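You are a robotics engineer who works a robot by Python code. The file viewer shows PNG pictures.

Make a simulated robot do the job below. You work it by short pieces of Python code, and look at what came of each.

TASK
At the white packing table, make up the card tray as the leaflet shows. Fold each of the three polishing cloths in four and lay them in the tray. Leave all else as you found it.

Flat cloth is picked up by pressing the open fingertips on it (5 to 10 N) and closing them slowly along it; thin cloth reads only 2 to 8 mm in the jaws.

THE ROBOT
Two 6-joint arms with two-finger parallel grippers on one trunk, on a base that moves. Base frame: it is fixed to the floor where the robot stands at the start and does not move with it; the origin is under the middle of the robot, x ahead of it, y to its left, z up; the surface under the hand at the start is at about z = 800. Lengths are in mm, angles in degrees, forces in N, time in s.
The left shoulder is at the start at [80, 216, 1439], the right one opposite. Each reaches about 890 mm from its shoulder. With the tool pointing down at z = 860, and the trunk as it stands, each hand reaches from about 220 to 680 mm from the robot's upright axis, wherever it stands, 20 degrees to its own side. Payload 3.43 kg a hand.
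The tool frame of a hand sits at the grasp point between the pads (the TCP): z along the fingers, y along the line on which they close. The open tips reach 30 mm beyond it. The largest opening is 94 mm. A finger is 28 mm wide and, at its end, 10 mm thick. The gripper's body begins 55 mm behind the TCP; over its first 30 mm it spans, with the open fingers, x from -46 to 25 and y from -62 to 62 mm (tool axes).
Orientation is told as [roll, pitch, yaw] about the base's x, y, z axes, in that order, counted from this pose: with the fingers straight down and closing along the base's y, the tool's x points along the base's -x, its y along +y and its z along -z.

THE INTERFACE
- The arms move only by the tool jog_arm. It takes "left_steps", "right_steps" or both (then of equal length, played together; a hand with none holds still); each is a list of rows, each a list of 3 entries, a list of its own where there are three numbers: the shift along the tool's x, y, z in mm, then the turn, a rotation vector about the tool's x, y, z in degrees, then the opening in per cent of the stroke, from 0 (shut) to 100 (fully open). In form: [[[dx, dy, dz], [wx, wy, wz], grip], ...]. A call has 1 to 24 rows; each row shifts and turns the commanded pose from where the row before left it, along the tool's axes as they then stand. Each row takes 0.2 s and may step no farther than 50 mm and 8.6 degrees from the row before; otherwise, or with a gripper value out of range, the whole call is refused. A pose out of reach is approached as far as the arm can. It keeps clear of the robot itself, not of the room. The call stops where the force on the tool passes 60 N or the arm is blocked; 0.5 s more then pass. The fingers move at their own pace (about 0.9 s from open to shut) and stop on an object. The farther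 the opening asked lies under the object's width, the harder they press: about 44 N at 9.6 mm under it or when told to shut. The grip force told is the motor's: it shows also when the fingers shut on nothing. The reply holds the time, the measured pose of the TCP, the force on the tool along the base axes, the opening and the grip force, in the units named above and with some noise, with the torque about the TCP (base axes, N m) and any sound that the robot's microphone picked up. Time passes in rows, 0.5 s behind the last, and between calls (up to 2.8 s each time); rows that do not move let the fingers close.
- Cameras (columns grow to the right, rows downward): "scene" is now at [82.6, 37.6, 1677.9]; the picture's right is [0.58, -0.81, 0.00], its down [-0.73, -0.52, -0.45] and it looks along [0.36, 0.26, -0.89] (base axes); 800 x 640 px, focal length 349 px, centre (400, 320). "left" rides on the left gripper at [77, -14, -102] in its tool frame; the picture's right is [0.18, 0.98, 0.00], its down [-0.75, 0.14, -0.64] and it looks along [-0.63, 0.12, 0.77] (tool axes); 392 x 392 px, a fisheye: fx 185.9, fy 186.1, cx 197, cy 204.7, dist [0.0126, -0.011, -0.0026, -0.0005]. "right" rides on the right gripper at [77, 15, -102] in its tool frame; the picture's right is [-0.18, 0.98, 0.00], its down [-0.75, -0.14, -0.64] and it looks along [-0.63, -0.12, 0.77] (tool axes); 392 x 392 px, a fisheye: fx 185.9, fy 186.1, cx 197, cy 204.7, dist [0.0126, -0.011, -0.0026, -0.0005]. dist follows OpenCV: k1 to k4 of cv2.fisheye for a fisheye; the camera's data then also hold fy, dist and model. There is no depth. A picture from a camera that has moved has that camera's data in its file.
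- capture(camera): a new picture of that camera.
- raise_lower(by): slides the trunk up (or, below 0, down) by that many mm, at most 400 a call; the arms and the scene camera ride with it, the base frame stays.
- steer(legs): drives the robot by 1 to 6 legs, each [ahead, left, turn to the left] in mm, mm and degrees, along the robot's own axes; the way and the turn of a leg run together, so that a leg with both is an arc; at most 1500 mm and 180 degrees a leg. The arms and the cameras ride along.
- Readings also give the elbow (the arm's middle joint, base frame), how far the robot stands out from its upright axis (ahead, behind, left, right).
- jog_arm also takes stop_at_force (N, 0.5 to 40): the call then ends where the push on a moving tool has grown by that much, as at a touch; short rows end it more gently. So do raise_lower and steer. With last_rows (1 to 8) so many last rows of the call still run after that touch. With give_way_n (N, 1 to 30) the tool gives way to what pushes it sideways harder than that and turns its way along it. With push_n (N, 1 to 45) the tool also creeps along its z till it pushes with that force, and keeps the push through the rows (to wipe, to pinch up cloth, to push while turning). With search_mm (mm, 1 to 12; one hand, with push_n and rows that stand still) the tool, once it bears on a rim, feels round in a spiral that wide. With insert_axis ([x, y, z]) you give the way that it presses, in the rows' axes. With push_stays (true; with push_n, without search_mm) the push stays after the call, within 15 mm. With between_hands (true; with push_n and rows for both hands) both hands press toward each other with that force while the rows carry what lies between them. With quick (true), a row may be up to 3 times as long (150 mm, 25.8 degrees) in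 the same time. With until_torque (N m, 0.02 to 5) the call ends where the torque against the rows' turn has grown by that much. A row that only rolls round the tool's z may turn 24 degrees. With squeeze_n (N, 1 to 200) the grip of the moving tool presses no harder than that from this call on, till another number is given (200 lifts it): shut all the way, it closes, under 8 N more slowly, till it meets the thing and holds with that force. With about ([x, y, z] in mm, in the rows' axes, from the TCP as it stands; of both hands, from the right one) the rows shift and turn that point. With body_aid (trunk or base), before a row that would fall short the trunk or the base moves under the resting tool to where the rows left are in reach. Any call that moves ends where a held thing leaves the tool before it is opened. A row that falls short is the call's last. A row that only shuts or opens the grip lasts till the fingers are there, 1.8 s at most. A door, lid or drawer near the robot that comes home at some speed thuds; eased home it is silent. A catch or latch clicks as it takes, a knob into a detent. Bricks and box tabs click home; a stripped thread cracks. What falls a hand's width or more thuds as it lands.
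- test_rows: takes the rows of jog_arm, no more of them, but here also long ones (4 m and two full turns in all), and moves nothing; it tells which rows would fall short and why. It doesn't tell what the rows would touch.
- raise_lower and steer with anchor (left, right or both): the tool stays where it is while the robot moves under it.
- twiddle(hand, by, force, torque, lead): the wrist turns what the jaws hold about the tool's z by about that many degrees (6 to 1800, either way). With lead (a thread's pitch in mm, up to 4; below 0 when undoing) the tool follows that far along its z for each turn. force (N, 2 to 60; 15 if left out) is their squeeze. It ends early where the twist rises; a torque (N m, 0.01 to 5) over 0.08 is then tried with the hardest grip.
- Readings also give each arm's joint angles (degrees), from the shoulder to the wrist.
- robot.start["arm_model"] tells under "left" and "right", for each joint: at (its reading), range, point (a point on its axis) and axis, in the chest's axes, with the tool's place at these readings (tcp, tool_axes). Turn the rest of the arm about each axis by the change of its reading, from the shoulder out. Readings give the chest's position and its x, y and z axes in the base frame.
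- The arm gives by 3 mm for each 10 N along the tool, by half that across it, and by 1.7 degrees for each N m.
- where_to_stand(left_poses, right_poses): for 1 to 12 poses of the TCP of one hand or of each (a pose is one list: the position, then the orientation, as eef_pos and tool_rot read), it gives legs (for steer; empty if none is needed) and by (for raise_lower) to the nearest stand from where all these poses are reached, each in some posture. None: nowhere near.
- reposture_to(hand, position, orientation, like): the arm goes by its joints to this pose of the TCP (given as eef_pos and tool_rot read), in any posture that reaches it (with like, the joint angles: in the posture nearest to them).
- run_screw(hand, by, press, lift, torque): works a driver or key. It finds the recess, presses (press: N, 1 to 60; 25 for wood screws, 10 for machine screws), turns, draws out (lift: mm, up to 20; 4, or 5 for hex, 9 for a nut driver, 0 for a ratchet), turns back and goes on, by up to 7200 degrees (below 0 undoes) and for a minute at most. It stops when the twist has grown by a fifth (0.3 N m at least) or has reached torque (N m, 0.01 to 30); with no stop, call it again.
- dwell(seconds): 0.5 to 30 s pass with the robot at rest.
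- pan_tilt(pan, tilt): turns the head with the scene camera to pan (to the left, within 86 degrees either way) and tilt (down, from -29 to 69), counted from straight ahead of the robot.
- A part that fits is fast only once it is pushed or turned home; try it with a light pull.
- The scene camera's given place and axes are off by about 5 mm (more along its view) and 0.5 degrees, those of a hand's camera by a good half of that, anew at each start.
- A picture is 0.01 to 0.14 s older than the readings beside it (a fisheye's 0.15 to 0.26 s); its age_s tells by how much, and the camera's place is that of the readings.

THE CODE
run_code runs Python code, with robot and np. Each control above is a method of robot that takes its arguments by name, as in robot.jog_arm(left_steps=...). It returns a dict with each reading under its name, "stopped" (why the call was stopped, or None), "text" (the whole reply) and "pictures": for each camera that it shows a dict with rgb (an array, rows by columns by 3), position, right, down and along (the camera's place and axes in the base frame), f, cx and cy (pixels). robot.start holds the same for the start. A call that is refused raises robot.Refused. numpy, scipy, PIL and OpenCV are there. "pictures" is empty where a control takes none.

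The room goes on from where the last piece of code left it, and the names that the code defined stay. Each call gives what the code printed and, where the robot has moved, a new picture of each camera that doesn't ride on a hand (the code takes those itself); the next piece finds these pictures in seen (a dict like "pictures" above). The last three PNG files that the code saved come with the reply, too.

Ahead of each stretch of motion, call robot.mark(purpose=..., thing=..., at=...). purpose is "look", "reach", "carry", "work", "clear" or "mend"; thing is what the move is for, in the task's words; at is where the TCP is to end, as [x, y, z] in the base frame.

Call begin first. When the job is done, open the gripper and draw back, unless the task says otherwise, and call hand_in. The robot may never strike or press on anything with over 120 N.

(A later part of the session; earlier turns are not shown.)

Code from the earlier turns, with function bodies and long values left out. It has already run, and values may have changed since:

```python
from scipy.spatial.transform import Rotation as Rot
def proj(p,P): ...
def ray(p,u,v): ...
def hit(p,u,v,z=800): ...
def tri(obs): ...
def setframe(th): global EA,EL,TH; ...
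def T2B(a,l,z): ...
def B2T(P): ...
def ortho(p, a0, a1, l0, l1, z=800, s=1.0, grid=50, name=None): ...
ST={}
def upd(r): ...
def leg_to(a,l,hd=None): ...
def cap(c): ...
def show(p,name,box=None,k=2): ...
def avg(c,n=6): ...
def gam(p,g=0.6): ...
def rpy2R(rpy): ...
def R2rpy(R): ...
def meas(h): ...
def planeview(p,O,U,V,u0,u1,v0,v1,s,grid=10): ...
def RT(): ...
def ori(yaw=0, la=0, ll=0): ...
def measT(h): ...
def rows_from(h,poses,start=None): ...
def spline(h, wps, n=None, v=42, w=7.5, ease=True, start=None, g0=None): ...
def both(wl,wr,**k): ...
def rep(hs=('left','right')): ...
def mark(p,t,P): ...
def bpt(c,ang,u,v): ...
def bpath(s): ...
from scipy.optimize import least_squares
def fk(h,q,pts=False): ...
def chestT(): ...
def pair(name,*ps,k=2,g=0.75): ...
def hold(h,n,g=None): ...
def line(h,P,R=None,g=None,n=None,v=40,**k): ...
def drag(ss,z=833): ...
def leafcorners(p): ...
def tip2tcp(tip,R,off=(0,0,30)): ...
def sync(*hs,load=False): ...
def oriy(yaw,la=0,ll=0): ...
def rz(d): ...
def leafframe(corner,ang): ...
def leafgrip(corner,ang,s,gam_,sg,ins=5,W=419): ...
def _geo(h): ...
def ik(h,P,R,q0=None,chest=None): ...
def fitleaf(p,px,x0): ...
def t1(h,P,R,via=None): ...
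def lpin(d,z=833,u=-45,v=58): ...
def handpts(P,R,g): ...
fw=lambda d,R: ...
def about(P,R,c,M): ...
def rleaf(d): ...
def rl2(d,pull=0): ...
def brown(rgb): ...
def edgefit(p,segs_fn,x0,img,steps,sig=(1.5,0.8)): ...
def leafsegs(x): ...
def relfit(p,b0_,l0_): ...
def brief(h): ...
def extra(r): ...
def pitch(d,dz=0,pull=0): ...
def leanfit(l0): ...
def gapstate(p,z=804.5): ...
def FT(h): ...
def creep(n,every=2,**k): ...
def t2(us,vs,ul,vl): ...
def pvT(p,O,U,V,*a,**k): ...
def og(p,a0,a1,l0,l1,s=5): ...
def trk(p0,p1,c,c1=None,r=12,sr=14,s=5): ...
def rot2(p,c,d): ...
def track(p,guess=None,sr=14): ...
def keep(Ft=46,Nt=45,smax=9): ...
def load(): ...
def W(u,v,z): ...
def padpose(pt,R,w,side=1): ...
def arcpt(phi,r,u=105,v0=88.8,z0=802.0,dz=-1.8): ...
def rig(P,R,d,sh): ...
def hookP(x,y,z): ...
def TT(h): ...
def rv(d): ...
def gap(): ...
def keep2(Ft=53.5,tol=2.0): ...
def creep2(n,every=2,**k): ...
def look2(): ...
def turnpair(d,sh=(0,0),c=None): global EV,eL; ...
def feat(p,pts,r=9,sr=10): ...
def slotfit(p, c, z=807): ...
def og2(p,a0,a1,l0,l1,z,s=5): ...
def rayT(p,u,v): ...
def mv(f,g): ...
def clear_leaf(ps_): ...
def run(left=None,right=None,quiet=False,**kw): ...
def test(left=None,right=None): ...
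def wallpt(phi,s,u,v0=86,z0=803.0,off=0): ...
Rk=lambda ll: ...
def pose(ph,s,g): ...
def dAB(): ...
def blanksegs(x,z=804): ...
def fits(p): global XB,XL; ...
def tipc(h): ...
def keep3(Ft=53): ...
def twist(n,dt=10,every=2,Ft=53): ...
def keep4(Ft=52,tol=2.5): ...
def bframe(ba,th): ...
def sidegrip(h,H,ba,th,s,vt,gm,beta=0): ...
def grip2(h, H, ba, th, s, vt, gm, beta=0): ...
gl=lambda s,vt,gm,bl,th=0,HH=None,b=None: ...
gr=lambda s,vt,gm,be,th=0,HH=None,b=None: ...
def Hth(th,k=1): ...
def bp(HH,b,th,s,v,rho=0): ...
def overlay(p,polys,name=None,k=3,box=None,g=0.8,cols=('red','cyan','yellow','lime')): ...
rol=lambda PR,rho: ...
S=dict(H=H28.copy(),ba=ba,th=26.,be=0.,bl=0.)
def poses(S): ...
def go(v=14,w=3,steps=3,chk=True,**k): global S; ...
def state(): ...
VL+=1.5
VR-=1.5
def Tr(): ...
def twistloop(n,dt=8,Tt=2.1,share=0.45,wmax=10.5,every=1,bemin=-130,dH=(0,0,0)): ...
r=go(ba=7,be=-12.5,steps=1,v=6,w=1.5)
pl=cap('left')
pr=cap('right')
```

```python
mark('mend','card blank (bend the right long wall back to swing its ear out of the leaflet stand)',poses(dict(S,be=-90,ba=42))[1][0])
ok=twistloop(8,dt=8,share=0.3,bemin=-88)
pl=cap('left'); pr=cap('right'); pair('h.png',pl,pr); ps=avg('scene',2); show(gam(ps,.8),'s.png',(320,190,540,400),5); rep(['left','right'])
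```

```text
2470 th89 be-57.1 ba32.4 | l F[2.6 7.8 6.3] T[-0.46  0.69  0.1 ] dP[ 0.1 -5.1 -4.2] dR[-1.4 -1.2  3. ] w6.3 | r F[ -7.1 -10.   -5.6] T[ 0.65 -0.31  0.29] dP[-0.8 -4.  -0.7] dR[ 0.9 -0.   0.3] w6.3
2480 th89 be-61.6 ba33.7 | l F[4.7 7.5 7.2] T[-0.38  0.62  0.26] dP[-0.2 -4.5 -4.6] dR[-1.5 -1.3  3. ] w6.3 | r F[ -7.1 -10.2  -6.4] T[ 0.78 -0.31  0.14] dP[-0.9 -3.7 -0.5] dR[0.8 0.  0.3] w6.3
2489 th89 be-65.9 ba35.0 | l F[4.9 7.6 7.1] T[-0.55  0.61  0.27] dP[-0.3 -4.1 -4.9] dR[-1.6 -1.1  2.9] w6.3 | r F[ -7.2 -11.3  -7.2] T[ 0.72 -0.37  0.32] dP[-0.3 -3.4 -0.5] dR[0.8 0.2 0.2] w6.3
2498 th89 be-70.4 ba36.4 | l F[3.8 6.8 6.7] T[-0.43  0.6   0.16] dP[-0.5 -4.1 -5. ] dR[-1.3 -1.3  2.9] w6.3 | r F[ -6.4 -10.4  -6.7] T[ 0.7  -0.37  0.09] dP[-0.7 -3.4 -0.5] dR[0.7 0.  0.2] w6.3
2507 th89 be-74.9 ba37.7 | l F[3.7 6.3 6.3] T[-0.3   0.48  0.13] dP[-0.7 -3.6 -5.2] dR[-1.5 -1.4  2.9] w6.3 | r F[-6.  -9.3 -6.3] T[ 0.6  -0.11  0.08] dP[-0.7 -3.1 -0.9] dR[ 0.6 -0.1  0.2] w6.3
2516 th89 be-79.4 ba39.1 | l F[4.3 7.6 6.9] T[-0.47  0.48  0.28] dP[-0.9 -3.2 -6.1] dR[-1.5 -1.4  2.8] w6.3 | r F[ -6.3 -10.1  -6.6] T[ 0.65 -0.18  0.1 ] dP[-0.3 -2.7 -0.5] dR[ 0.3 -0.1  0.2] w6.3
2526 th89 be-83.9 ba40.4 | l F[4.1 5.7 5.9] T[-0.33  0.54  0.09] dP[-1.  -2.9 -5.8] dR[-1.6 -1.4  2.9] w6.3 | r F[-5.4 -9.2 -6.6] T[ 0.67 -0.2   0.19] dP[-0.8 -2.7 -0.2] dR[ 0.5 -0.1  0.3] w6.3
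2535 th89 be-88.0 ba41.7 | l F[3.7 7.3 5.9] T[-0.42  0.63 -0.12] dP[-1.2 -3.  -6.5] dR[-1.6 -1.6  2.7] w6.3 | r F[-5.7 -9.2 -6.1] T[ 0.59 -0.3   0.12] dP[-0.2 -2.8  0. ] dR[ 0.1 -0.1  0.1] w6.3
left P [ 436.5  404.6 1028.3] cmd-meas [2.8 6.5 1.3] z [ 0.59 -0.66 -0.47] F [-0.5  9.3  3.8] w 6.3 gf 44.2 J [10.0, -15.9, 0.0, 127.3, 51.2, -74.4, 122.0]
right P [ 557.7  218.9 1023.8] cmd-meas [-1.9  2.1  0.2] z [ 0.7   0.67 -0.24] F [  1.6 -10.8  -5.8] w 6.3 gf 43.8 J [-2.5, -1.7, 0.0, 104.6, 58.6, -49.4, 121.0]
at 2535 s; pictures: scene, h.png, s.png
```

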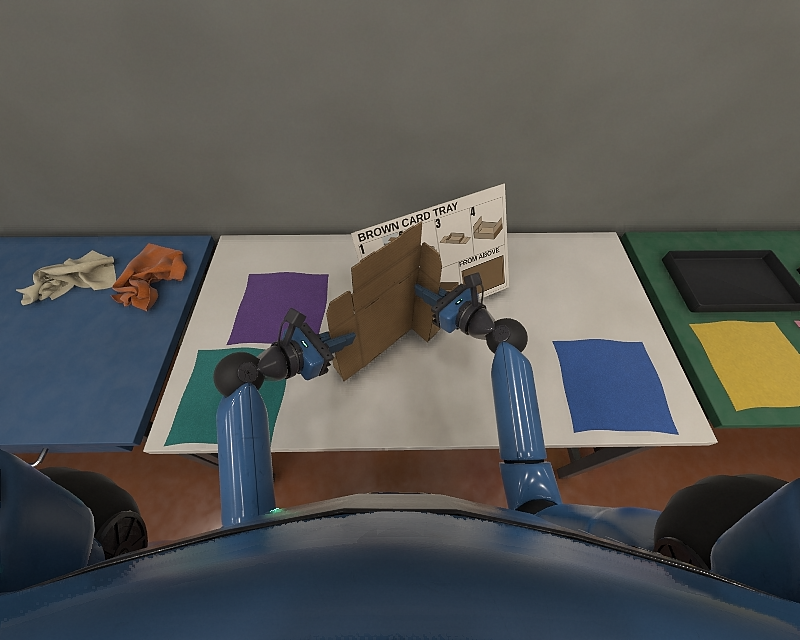

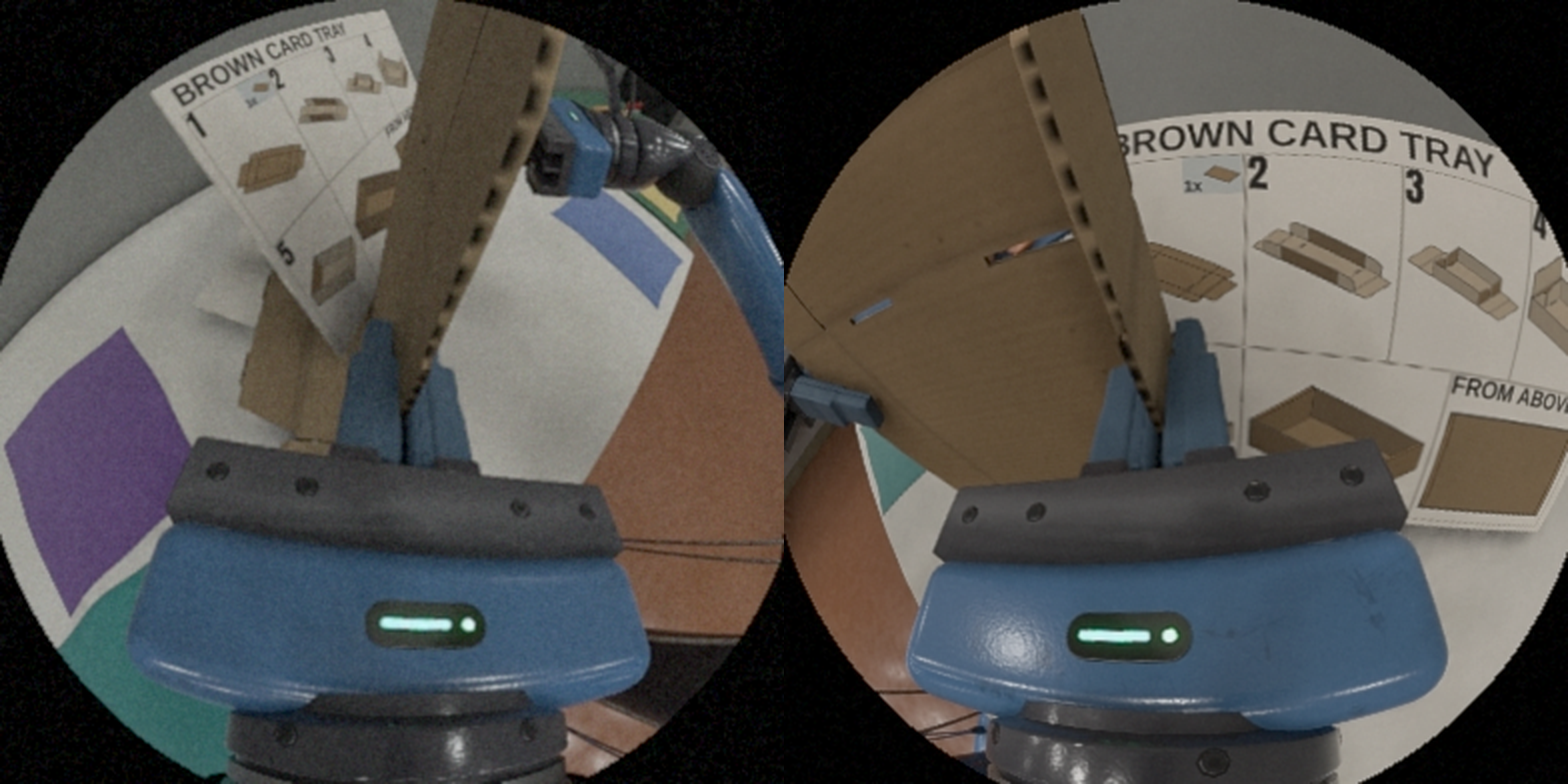

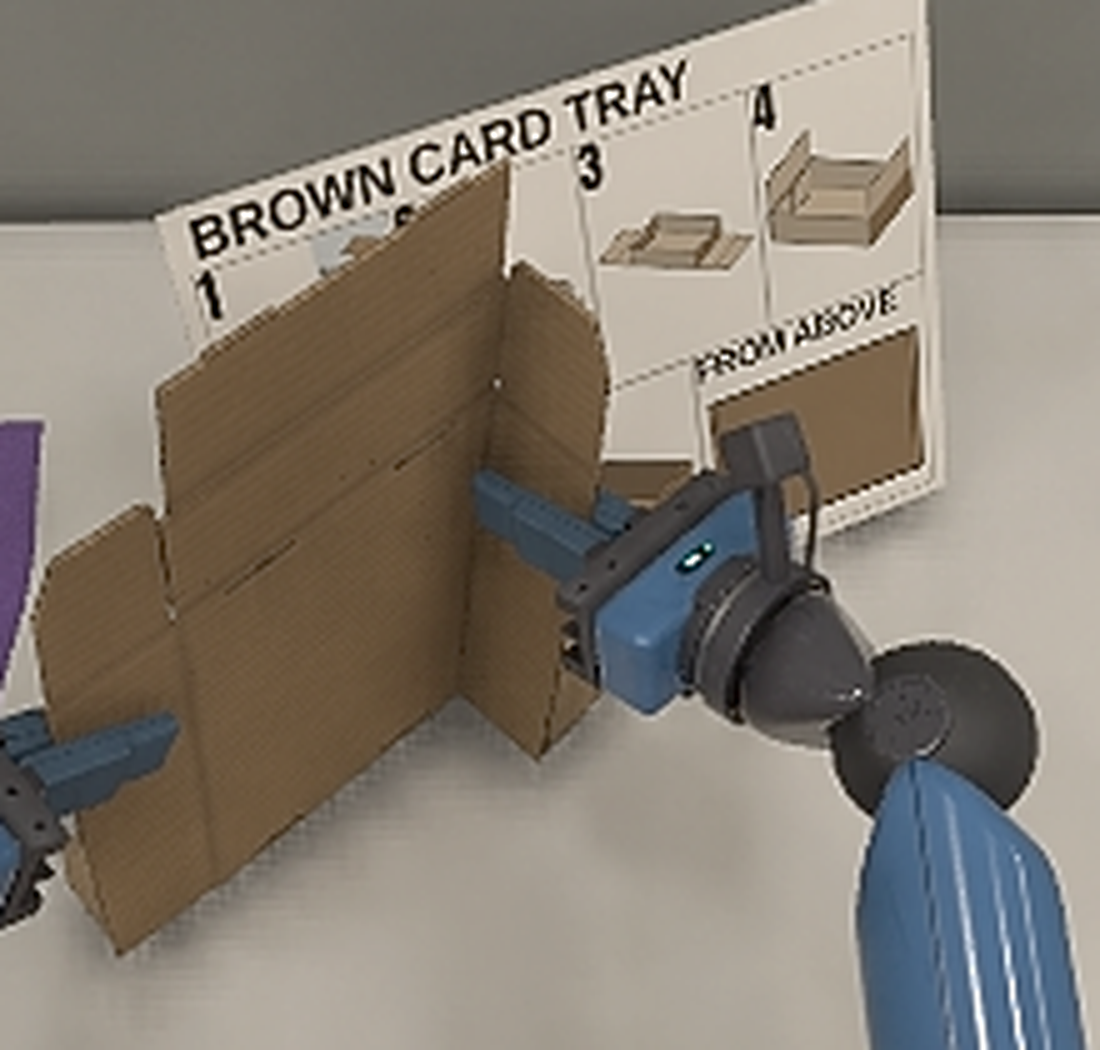

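```python
pl=avg('left',3); pr=avg('right',3)
show(gam(pl,.8),'l.png',(50,0,250,230),5); show(gam(pr,.8),'r.png',(150,30,392,290),4.5)
```

```text
at 2535 s; pictures: l.png, r.png
```

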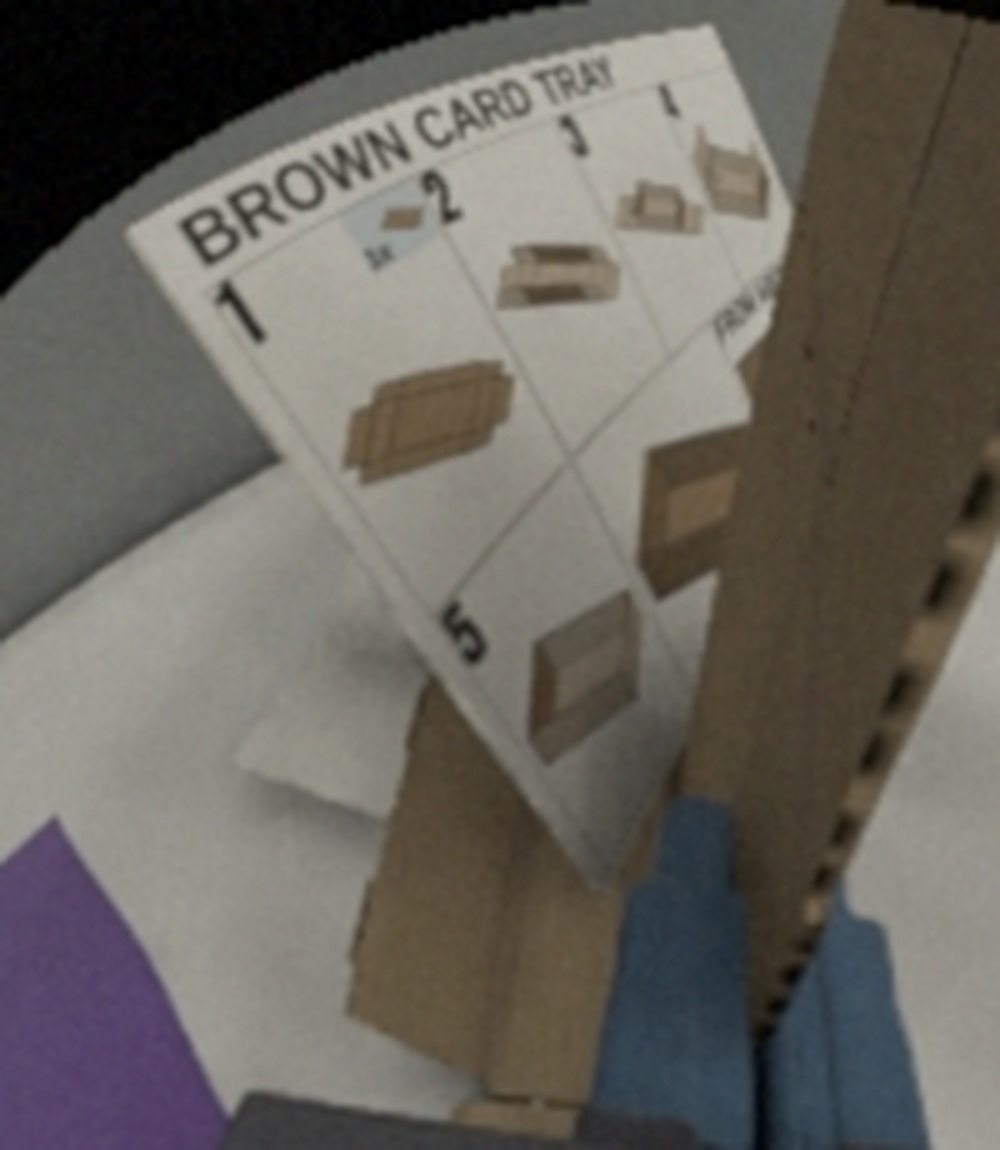

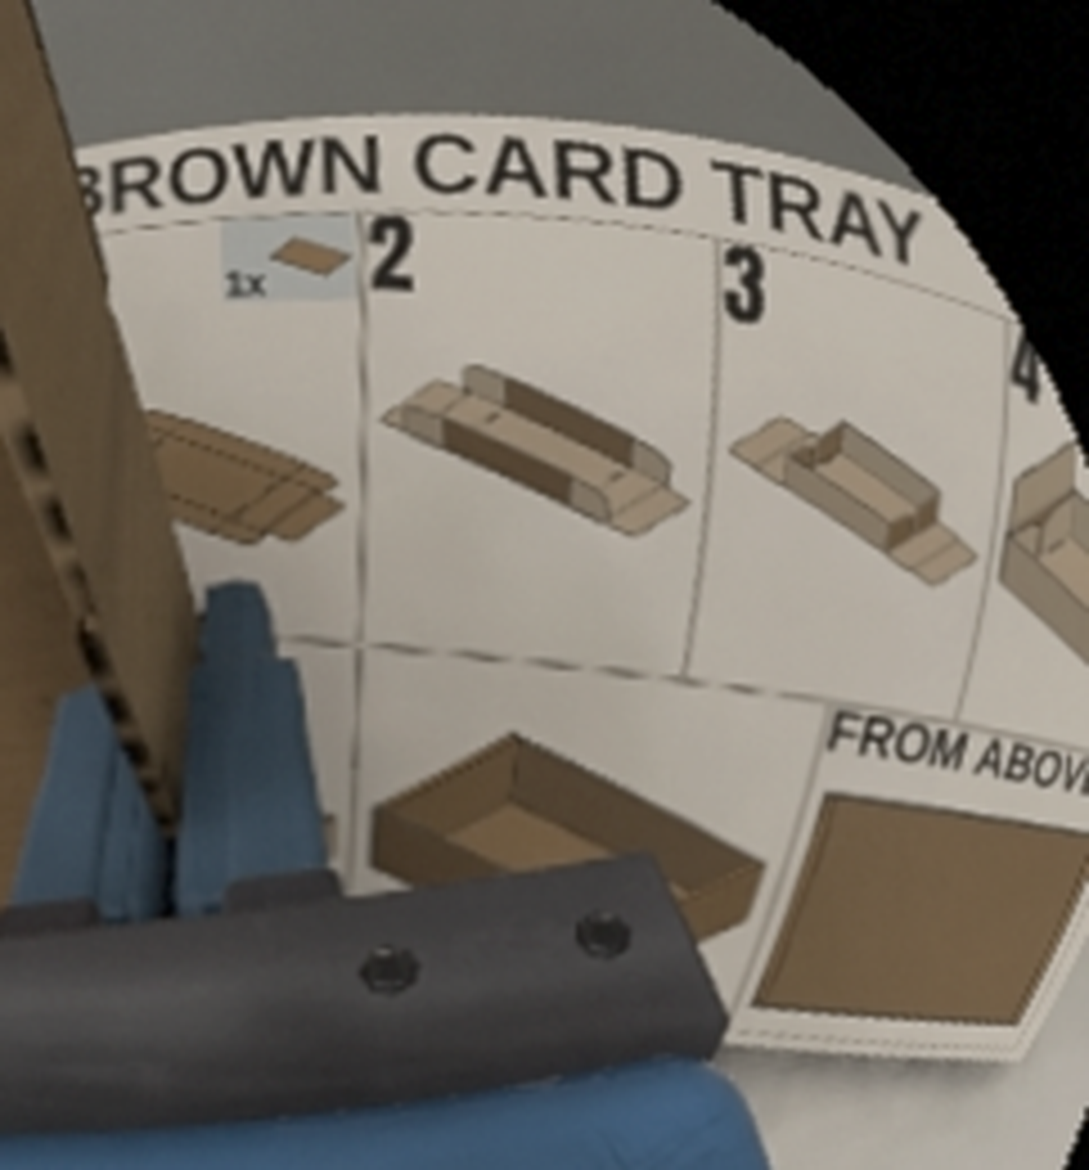

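```python
def leafpts(x):
    R=Rot.from_euler('xyz',[x[3],x[4],x[5]],degrees=True).as_matrix()
    return np.array(x[:3])+np.array([[0,0,0],[0,-420,0],[0,-420,297],[0,0,297]],float)@R.T
def fitleaf2(obs,x0):
    def f(x):
        Q=leafpts(x); return np.concatenate([(proj(p,T2B(*Q[i]))+0.5-np.array(px)) for p,i,px in obs])
    s=least_squares(f,x0); return s.x,s.fun
obs=[(pl,3,(75.6,46.4)),(pl,2,(192.4,5)),(pl,0,(170.4,178)),(pr,1,(377.6,265.6)),(ps,3,(351.4,233.2)),(ps,1,(508.8,287.4)),(ps,2,(504.7,183.3))]
x,f=fitleaf2(obs,[555,330,808,0,32,26]); print(x.round(1),f.round(1)); print(leafpts(x).round(1))
for z in (805,810,815):
    print(z,[B2T(hit(ps,u-.5,v-.5,z)).round(1)[:2] for u,v in((411.6,329.4),(363.6,365.4),(428,342.4),(344,381))])
es,ev,en=bframe(S['ba'],S['th']); print(S,S['H']-86*ev,S['H']+86*ev)
```

```text
[5.534e+02 3.320e+02 8.177e+02 6.000e-01 2.820e+01 2.580e+01] [-0.6 -0.5 -0.5  1.  -0.3  1.6 -0.1  0.4  0.8  0.3  0.8 -1.8  0.7 -0.1]
[[ 553.4  332.   817.7]
 [ 734.4  -47.   814.1]
 [ 862.    11.4 1075.8]
 [ 681.1  390.5 1079.4]]
805 [array([589.1, 250.3]), array([479.9, 379.2]), array([547.5, 206.4]), array([436.5, 427.4])]
810 [array([586.1, 250.5]), array([477.6, 378.7]), array([544.8, 206.8]), array([434.5, 426.5])]
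815 [array([583.2, 250.7]), array([475.3, 378.1]), array([542.1, 207.3]), array([432.4, 425.7])]
{'H': array([530., 315., 809.]), 'ba': np.float64(41.66876079606125), 'th': np.float64(89.0), 'be': np.float64(-88.0), 'bl': 0.0} [587.17479249 250.75793354 809.        ] [472.82520751 379.24206646 809.        ]
at 2535 s; pictures: none, as the robot has not moved
```

```python
mark('mend','card blank (swing the ear clear of the leaflet stand)',poses(dict(S,be=-110,ba=46,H=S['H']+[0,0,-5]))[1][0])
first=True
while S['be']>-109.9:
    d=min(4.4,S['be']+110)
    k=dict(be=S['be']-d,ba=S['ba']+0.2*d)
    if first: k.update(H=S['H']+[0,0,-4],th=90.5); first=False
    r=go(steps=1,v=4,w=1.2,**k); state()
    if r['stopped'] or Tr()>2.3: break
    r=upd(robot.dwell(seconds=7)); state(); 
    if extra(r): print(extra(r))
pl=avg('left',2); pr=avg('right',2); pair('h.png',pl,pr); ps=avg('scene',3); show(gam(ps,.8),'s.png',(320,190,540,400),5); rep(['left','right'])
```

```text
2536 th90 be-92.4 ba42.5 | l F[3.9 9.9 9.6] T[-0.09  0.54 -0.05] dP[-0.8 -1.4 -4. ] dR[-1.2 -1.6  2.7] w6.3 | r F[ -6.5 -12.4 -11.3] T[ 1.26 -0.36  0.26] dP[ 0.2 -3.  -1.2] dR[ 1.7 -0.1  0.2] w6.6
2543 th90 be-92.4 ba42.5 | l F[3.7 6.3 4.7] T[-0.3   0.53 -0.03] dP[-1.1 -2.7 -5.9] dR[-1.7 -1.5  2.8] w6.3 | r F[-6.7 -8.9 -6.1] T[ 0.48 -0.4   0.2 ] dP[-0.1 -2.8  0.2] dR[ 0.2 -0.1  0.1] w6.3
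2545 th90 be-96.8 ba43.4 | l F[ 3.5 10.9 10.9] T[-0.09  0.59 -0.  ] dP[-1.4 -1.1 -4.1] dR[-0.9 -1.5  2.7] w6.3 | r F[ -6.1 -14.5 -11. ] T[ 1.35 -0.21  0.02] dP[-0.3 -2.9 -1.9] dR[ 1.5 -0.1  0.4] w6.3
2552 th90 be-96.8 ba43.4 | l F[4.6 3.  2.3] T[-0.39  0.57  0.26] dP[-1.5 -3.5 -7.1] dR[-1.4 -1.6  2.7] w6.3 | r F[-4.5 -5.5 -2.5] T[-0.3  -0.31 -0.12] dP[-0.2 -2.2  1.2] dR[-1.2 -0.2  0.1] w6.3
2553 th90 be-101.2 ba44.3 | l F[3.9 6.  5.8] T[-0.34  0.56  0.  ] dP[-1.6 -2.1 -6.2] dR[-1.7 -1.8  2.4] w6.3 | r F[-4.8 -9.1 -7.1] T[ 0.5  -0.51  0.15] dP[ 0.6 -2.4  0.3] dR[ 0.  -0.4 -0.1] w6.3
2560 th90 be-101.2 ba44.3 | l F[3.7 5.7 6. ] T[-0.35  0.56  0.01] dP[-1.6 -2.3 -6.1] dR[-1.7 -1.8  2.5] w6.3 | r F[-4.8 -9.1 -7.1] T[ 0.48 -0.53  0.15] dP[ 0.5 -2.6  0.3] dR[ 0.  -0.4 -0.1] w6.3
2562 th90 be-105.6 ba45.2 | l F[3.6 5.4 4.8] T[-0.53  0.49  0.22] dP[-1.7 -2.3 -6.4] dR[-1.6 -1.9  2.6] w6.3 | r F[-3.8 -9.5 -5.9] T[ 0.52 -0.48  0.15] dP[-0.1 -2.8 -0. ] dR[-0.2 -0.5  0. ] w6.3
2568 th90 be-105.6 ba45.2 | l F[3.2 5.1 5.2] T[-0.55  0.49  0.22] dP[-1.8 -2.3 -6.3] dR[-1.6 -1.9  2.6] w6.3 | r F[-3.8 -9.3 -6.2] T[ 0.52 -0.52  0.13] dP[-0.2 -2.7 -0. ] dR[-0.1 -0.5  0. ] w6.3
2570 th90 be-110.0 ba46.1 | l F[4.3 7.4 6.5] T[-0.68  0.4   0.13] dP[-1.8 -1.8 -5.9] dR[-1.6 -1.8  2.7] w6.3 | r F[ -4.  -11.   -6.1] T[ 0.57 -0.41  0.13] dP[-0.3 -2.7 -0.1] dR[ 0.1 -0.5  0.2] w6.3
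2577 th90 be-110.0 ba46.1 | l F[4.1 7.6 6.7] T[-0.69  0.42  0.22] dP[-1.7 -1.8 -5.8] dR[-1.6 -1.7  2.7] w6.3 | r F[ -4.  -10.8  -5.9] T[ 0.58 -0.46  0.09] dP[-0.3 -2.7 -0.1] dR[ 0.1 -0.4  0.1] w6.3
left P [ 433.4  402.7 1024. ] cmd-meas [2.7 5.4 1.7] z [ 0.63 -0.63 -0.46] F [-0.8 10.1  4. ] w 6.3 gf 43.7 J [8.1, -18.3, 0.0, 128.2, 48.6, -69.6, 125.9]
right P [ 559.6  237.4 1020.8] cmd-meas [-1.8  2.   0.3] z [ 0.87  0.43 -0.26] F [  3.7 -11.7  -3.9] w 6.3 gf 43.9 J [-15.1, -5.1, 0.0, 108.4, 22.5, -30.7, 157.4]
at 2577 s; pictures: scene, h.png, s.png
```

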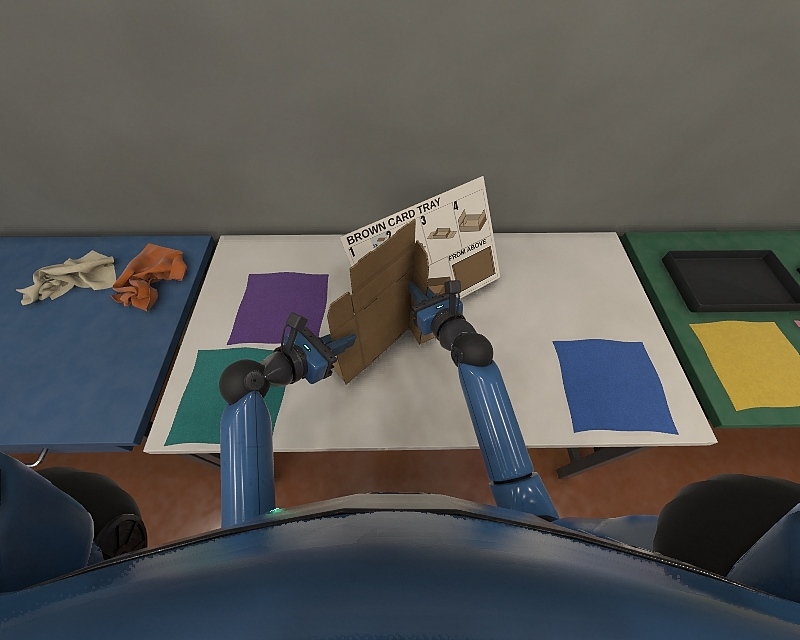

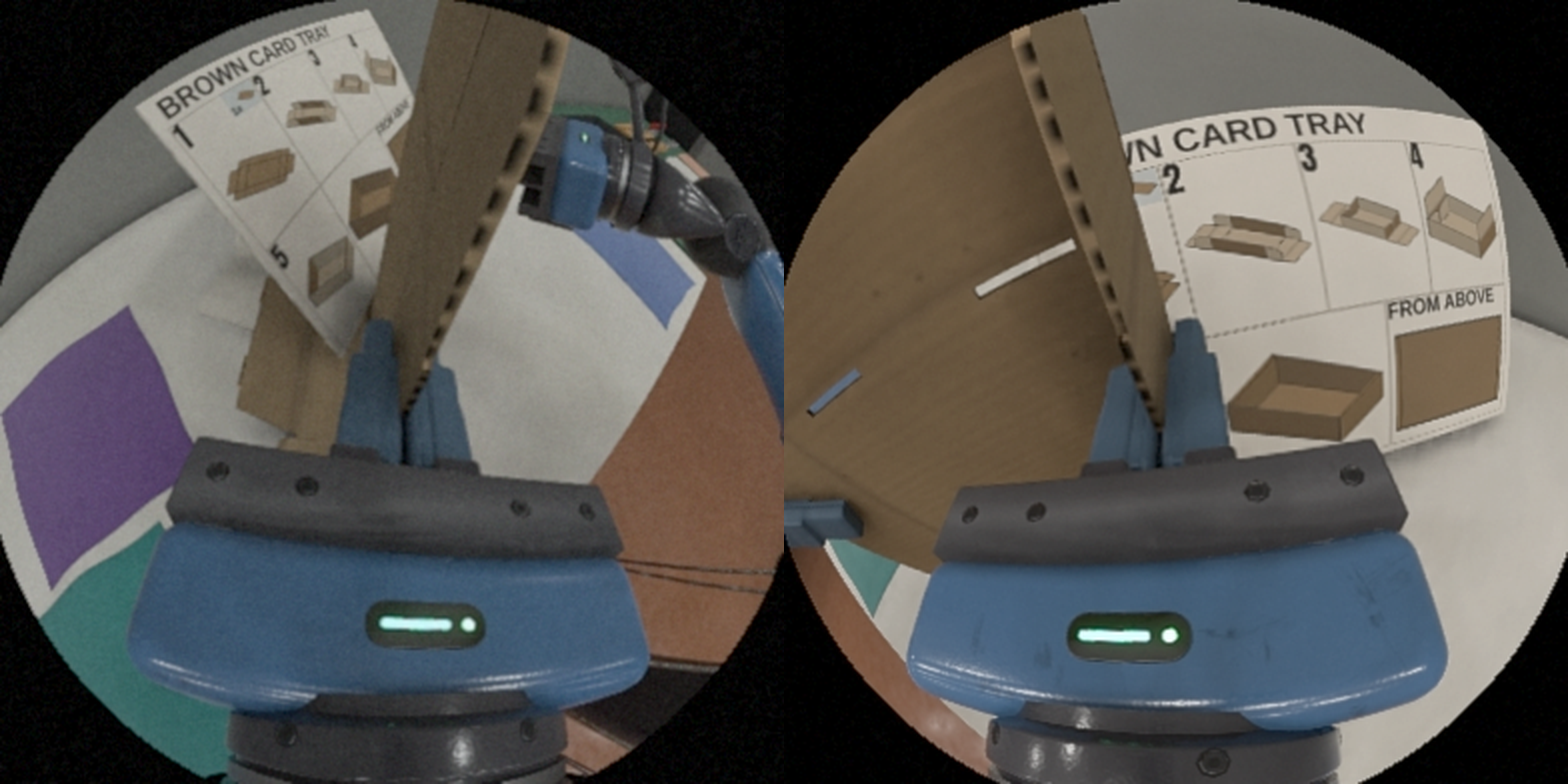

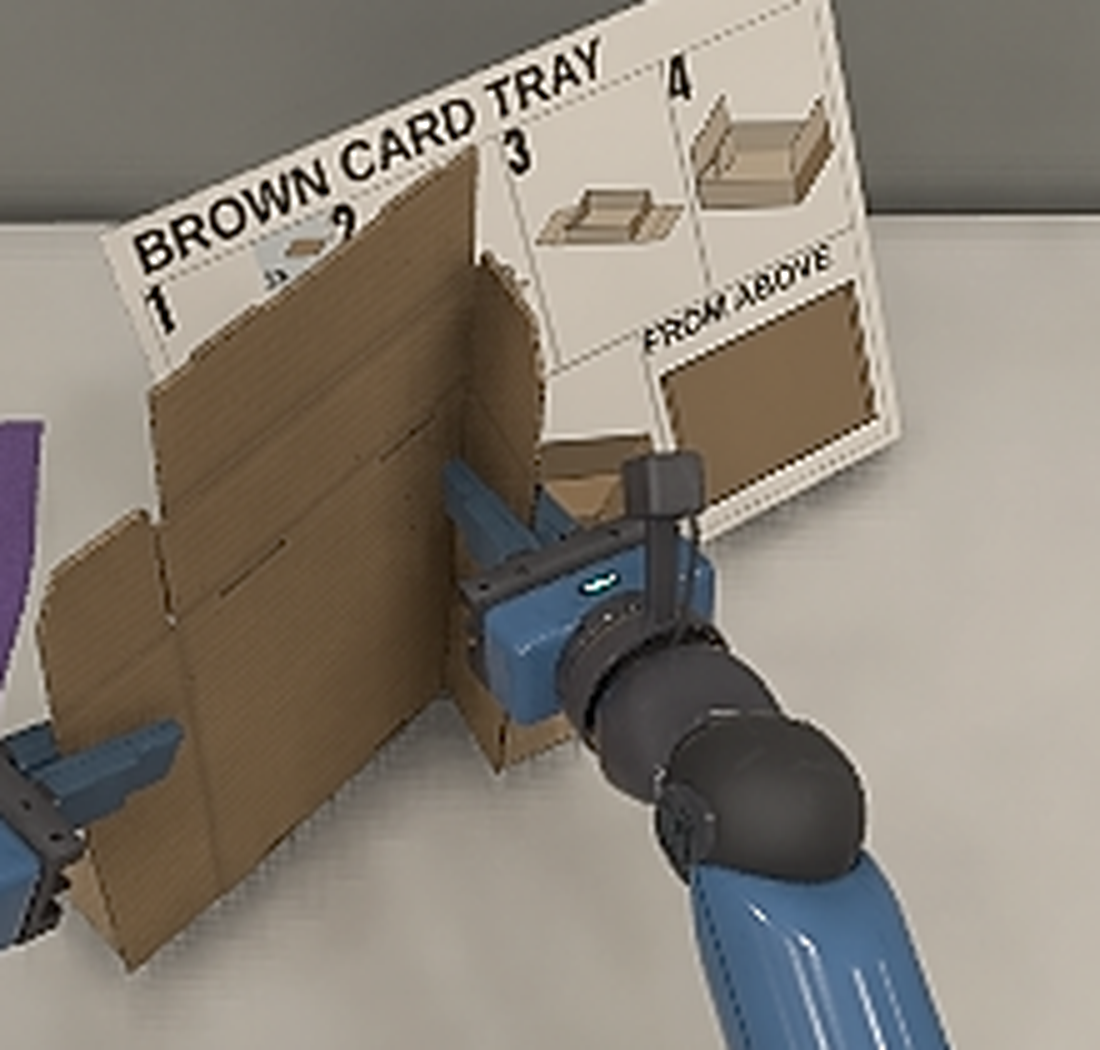

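```python
S['ro']=0.
def poses(S):
    out=[gl(208,VL,25,S['bl'],S['th'],S['H'],S['ba']),gr(208,VR,15,S['be'],S['th'],S['H'],S['ba'])]
    c=S['H']-86*rz(S['ba'])[:,1]; M=rv(rz(S['ba'])[:,0]*S['ro'])
    return [(*about(P,R,c,M),0) for P,R in out]
def chk(**k):
    Si=dict(S); Si.update({n:np.asarray(v,float) for n,v in k.items()}); o=str(k)
    for h,(P,R,g) in zip(('left','right'),poses(Si)):
        q,v=ik(h,P,R); o+=f"\n   {h[0]} {P.round()} {q.round()} {v:.1f}"
    print(o)
chk(H=[555,315,828],th=66,be=-110,ba=46,ro=3)
chk(H=[555,315,828],th=66,be=-108,ba=42,ro=3)
chk(H=[555,315,828],th=66,be=-80,ba=28,ro=3)
chk(H=[555,315,820],th=66,be=-40,ba=12,ro=1)
chk(H=[555,315,815],th=66,be=0,ba=4,ro=0)
chk(H=[555,315,815],th=66,be=10,ba=4,ro=0)
show(gam(pl,.8),'l.png',(50,0,250,230),5); show(gam(pr,.8),'r.png',(150,30,392,290),4.5)
```

```text
{'H': [555, 315, 828], 'th': 66, 'be': -110, 'ba': 46, 'ro': 3}
   l [ 405.  335. 1041.] [-20. -26.   0. 135.  16. -47. 136.] 0.0
   r [ 530.  171. 1010.] [ -3. -12.   0.  99. 112. -25.  80.] 0.0
{'H': [555, 315, 828], 'th': 66, 'be': -108, 'ba': 42, 'ro': 3}
   l [ 407.  345. 1041.] [-13. -25.   0. 135.  28. -51. 124.] 0.0
   r [ 520.  171. 1010.] [ -5. -14.   0. 100. 117. -22.  73.] 0.0
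{'H': [555, 315, 828], 'th': 66, 'be': -80, 'ba': 28, 'ro': 3}
   l [ 419.  380. 1041.] [  6. -18.   0. 130.  52. -73.  99.] 0.0
   r [ 494.  167. 1009.] [  5. -14.   0.  99. 108. -45.  72.] 0.0
{'H': [555, 315, 820], 'th': 66, 'be': -40, 'ba': 12, 'ro': 1}
   l [ 440.  422. 1025.] [ 18.  -6.   0. 116.  66. -93.  83.] 0.0
   r [ 471.  175. 1006.] [ 13.  -8.   0.  98.  92. -73.  72.] 0.0
{'H': [555, 315, 815], 'th': 66, 'be': 0, 'ba': 4, 'ro': 0}
   l [ 456.  441. 1017.] [  21.    1.    0.  106.   69. -101.   77.] 0.0
   r [ 476.  184. 1012.] [  11.    8.    0.   91.   78. -101.   72.] 0.0
{'H': [555, 315, 815], 'th': 66, 'be': 10, 'ba': 4, 'ro': 0}
   l [ 456.  441. 1017.] [  21.    1.    0.  106.   69. -101.   77.] 0.0
   r [ 482.  185. 1015.] [  10.   14.    0.   86.   75. -109.   70.] 0.0
at 2577 s; pictures: l.png, r.png
```

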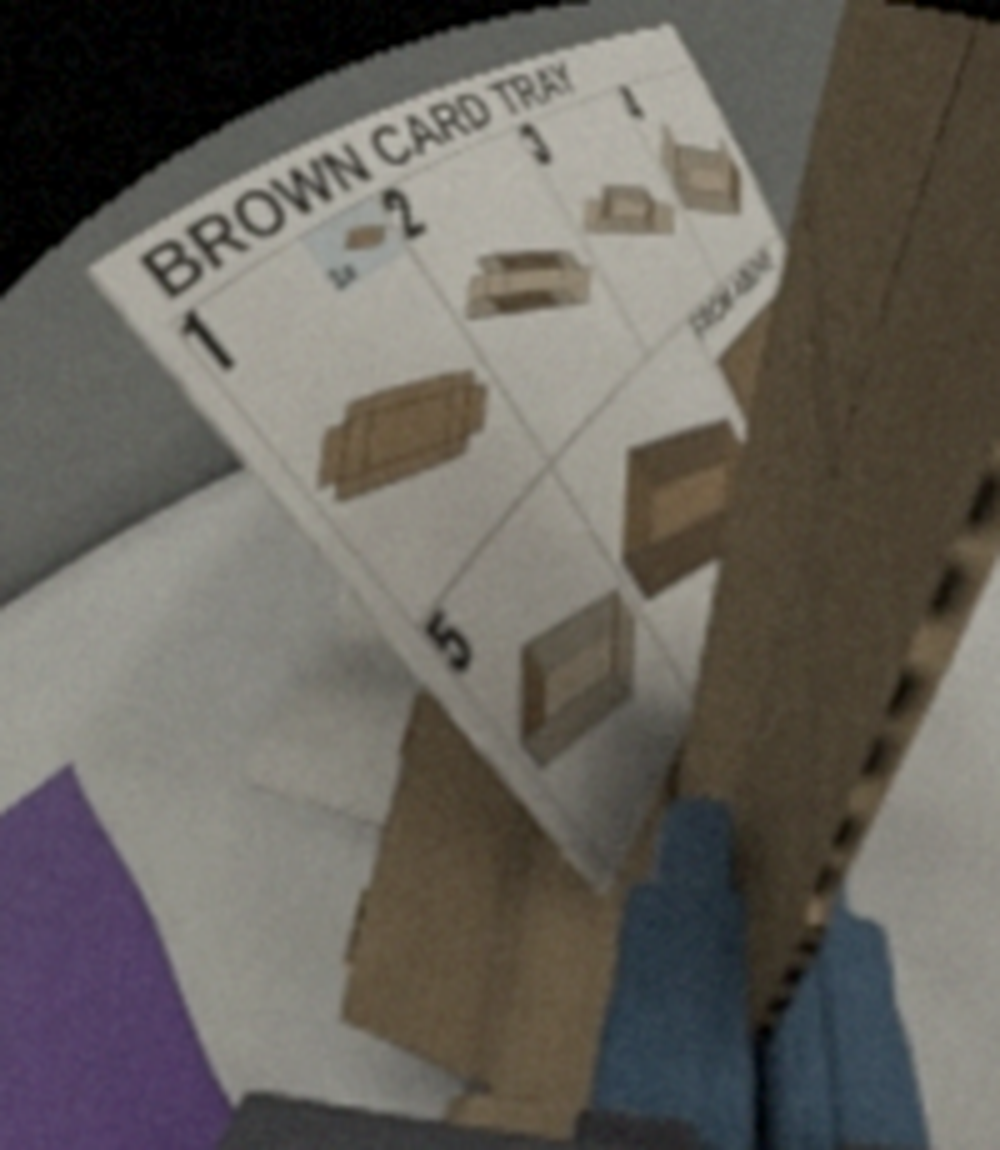

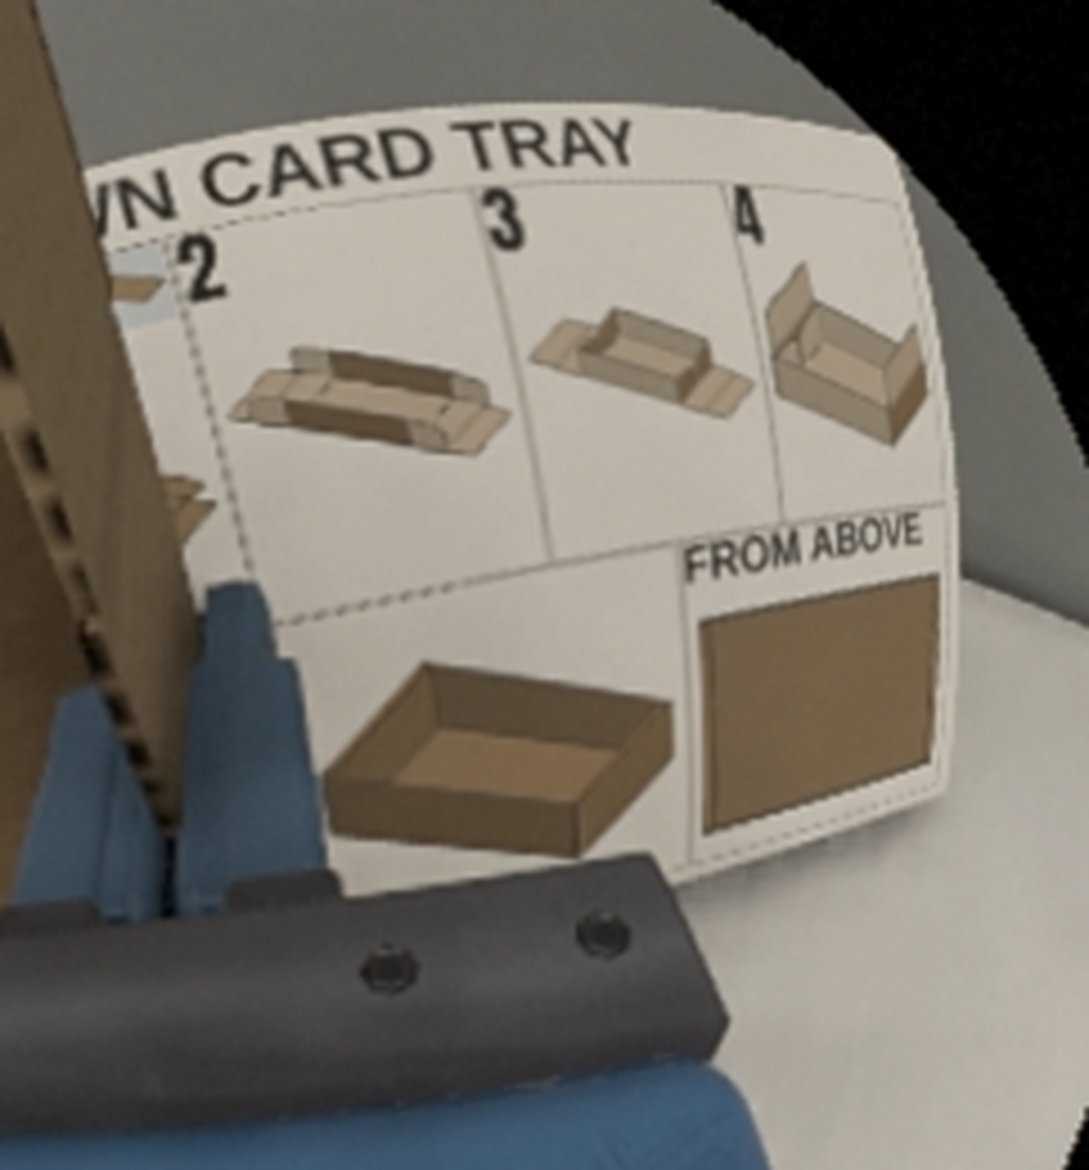

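```python
obs=[(pl,3,(50+88/5,268/5)),(pl,2,(50+668/5,22/5)),(pl,0,(50+602/5,890/5)),(pr,1,(150+946/4.5,30+795/4.5)),(ps,3,(320+102/5,190+232/5)),(ps,1,(320+902/5,190+436/5)),(ps,2,(484.5,176))]
x,f=fitleaf2(obs,[555,330,808,0,32,30]); print(x.round(1),f.round(1)); print(leafpts(x).round(1))
def zc(S):
    es,ev,en=bframe(S['ba'],S['th']); b=np.radians(S['be']); return (S['H']+61.5*(-np.cos(b)*ev+np.sin(b)*en))[2]+61.5*np.cos(b)*-np.sin(np.radians(S['ro']))
mark('mend','card blank (tip it back, with the freed ear in front of the leaflet)',poses(dict(S,H=np.array([550,315,828.]),th=66,ba=43,ro=2.5))[1][0])
r=go(H=[550,315,828.5],th=66,ba=43,ro=2.5,v=9,w=2.2,steps=4); state(); print(zc(S),FT('left').round(1),FT('right').round(1))
pl=cap('left'); pr=cap('right'); pair('h.png',pl,pr); ps=avg('scene',2); show(gam(ps,.8),'s.png',(300,190,540,430),4.5); rep(['left','right'])
```

```text
[ 5.535e+02  3.348e+02  8.121e+02 -8.000e-01  3.220e+01  3.060e+01] [-0.3 -0.5  0.4  1.6 -0.5  1.3  0.6  0.1  0.6  0.2  0.3 -1.4 -0.4 -0.4]
[[ 553.5  334.8  812.1]
 [ 769.8  -25.2  816.8]
 [ 903.9   58.7 1068.2]
 [ 687.6  418.7 1063.4]]
2580 th66 be-110.0 ba43.0 | l F[1.7 4.4 8.7] T[-0.63  0.69  0.35] dP[-3.1 -1.1 -9.2] dR[-2.7 -1.5  2.2] w6.3 | r F[-1.5 -6.7 -8.4] T[ 0.71 -0.07  0.04] dP[-0.1 -2.3 -0.8] dR[-0.1 -0.1 -0. ] w6.3
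805.9117441515399 [2.3 8.2 5.1] [-0.6 -9.7 -4.8]
left P [ 395.8  338.2 1032.8] cmd-meas [4.5 5.7 6.6] z [ 0.71 -0.53 -0.47] F [2.3 8.2 5.1] w 6.3 gf 43.8 J [-16.6, -26.4, 0.0, 135.4, 22.4, -50.6, 127.0]
right P [ 517.   171.  1010.5] cmd-meas [-1.1  2.2  0.4] z [0.91 0.39 0.12] F [-0.6 -9.7 -4.8] w 6.3 gf 43.9 J [-5.3, -14.4, 0.0, 101.1, 118.8, -21.1, 72.3]
at 2580 s; pictures: scene, h.png, s.png
```

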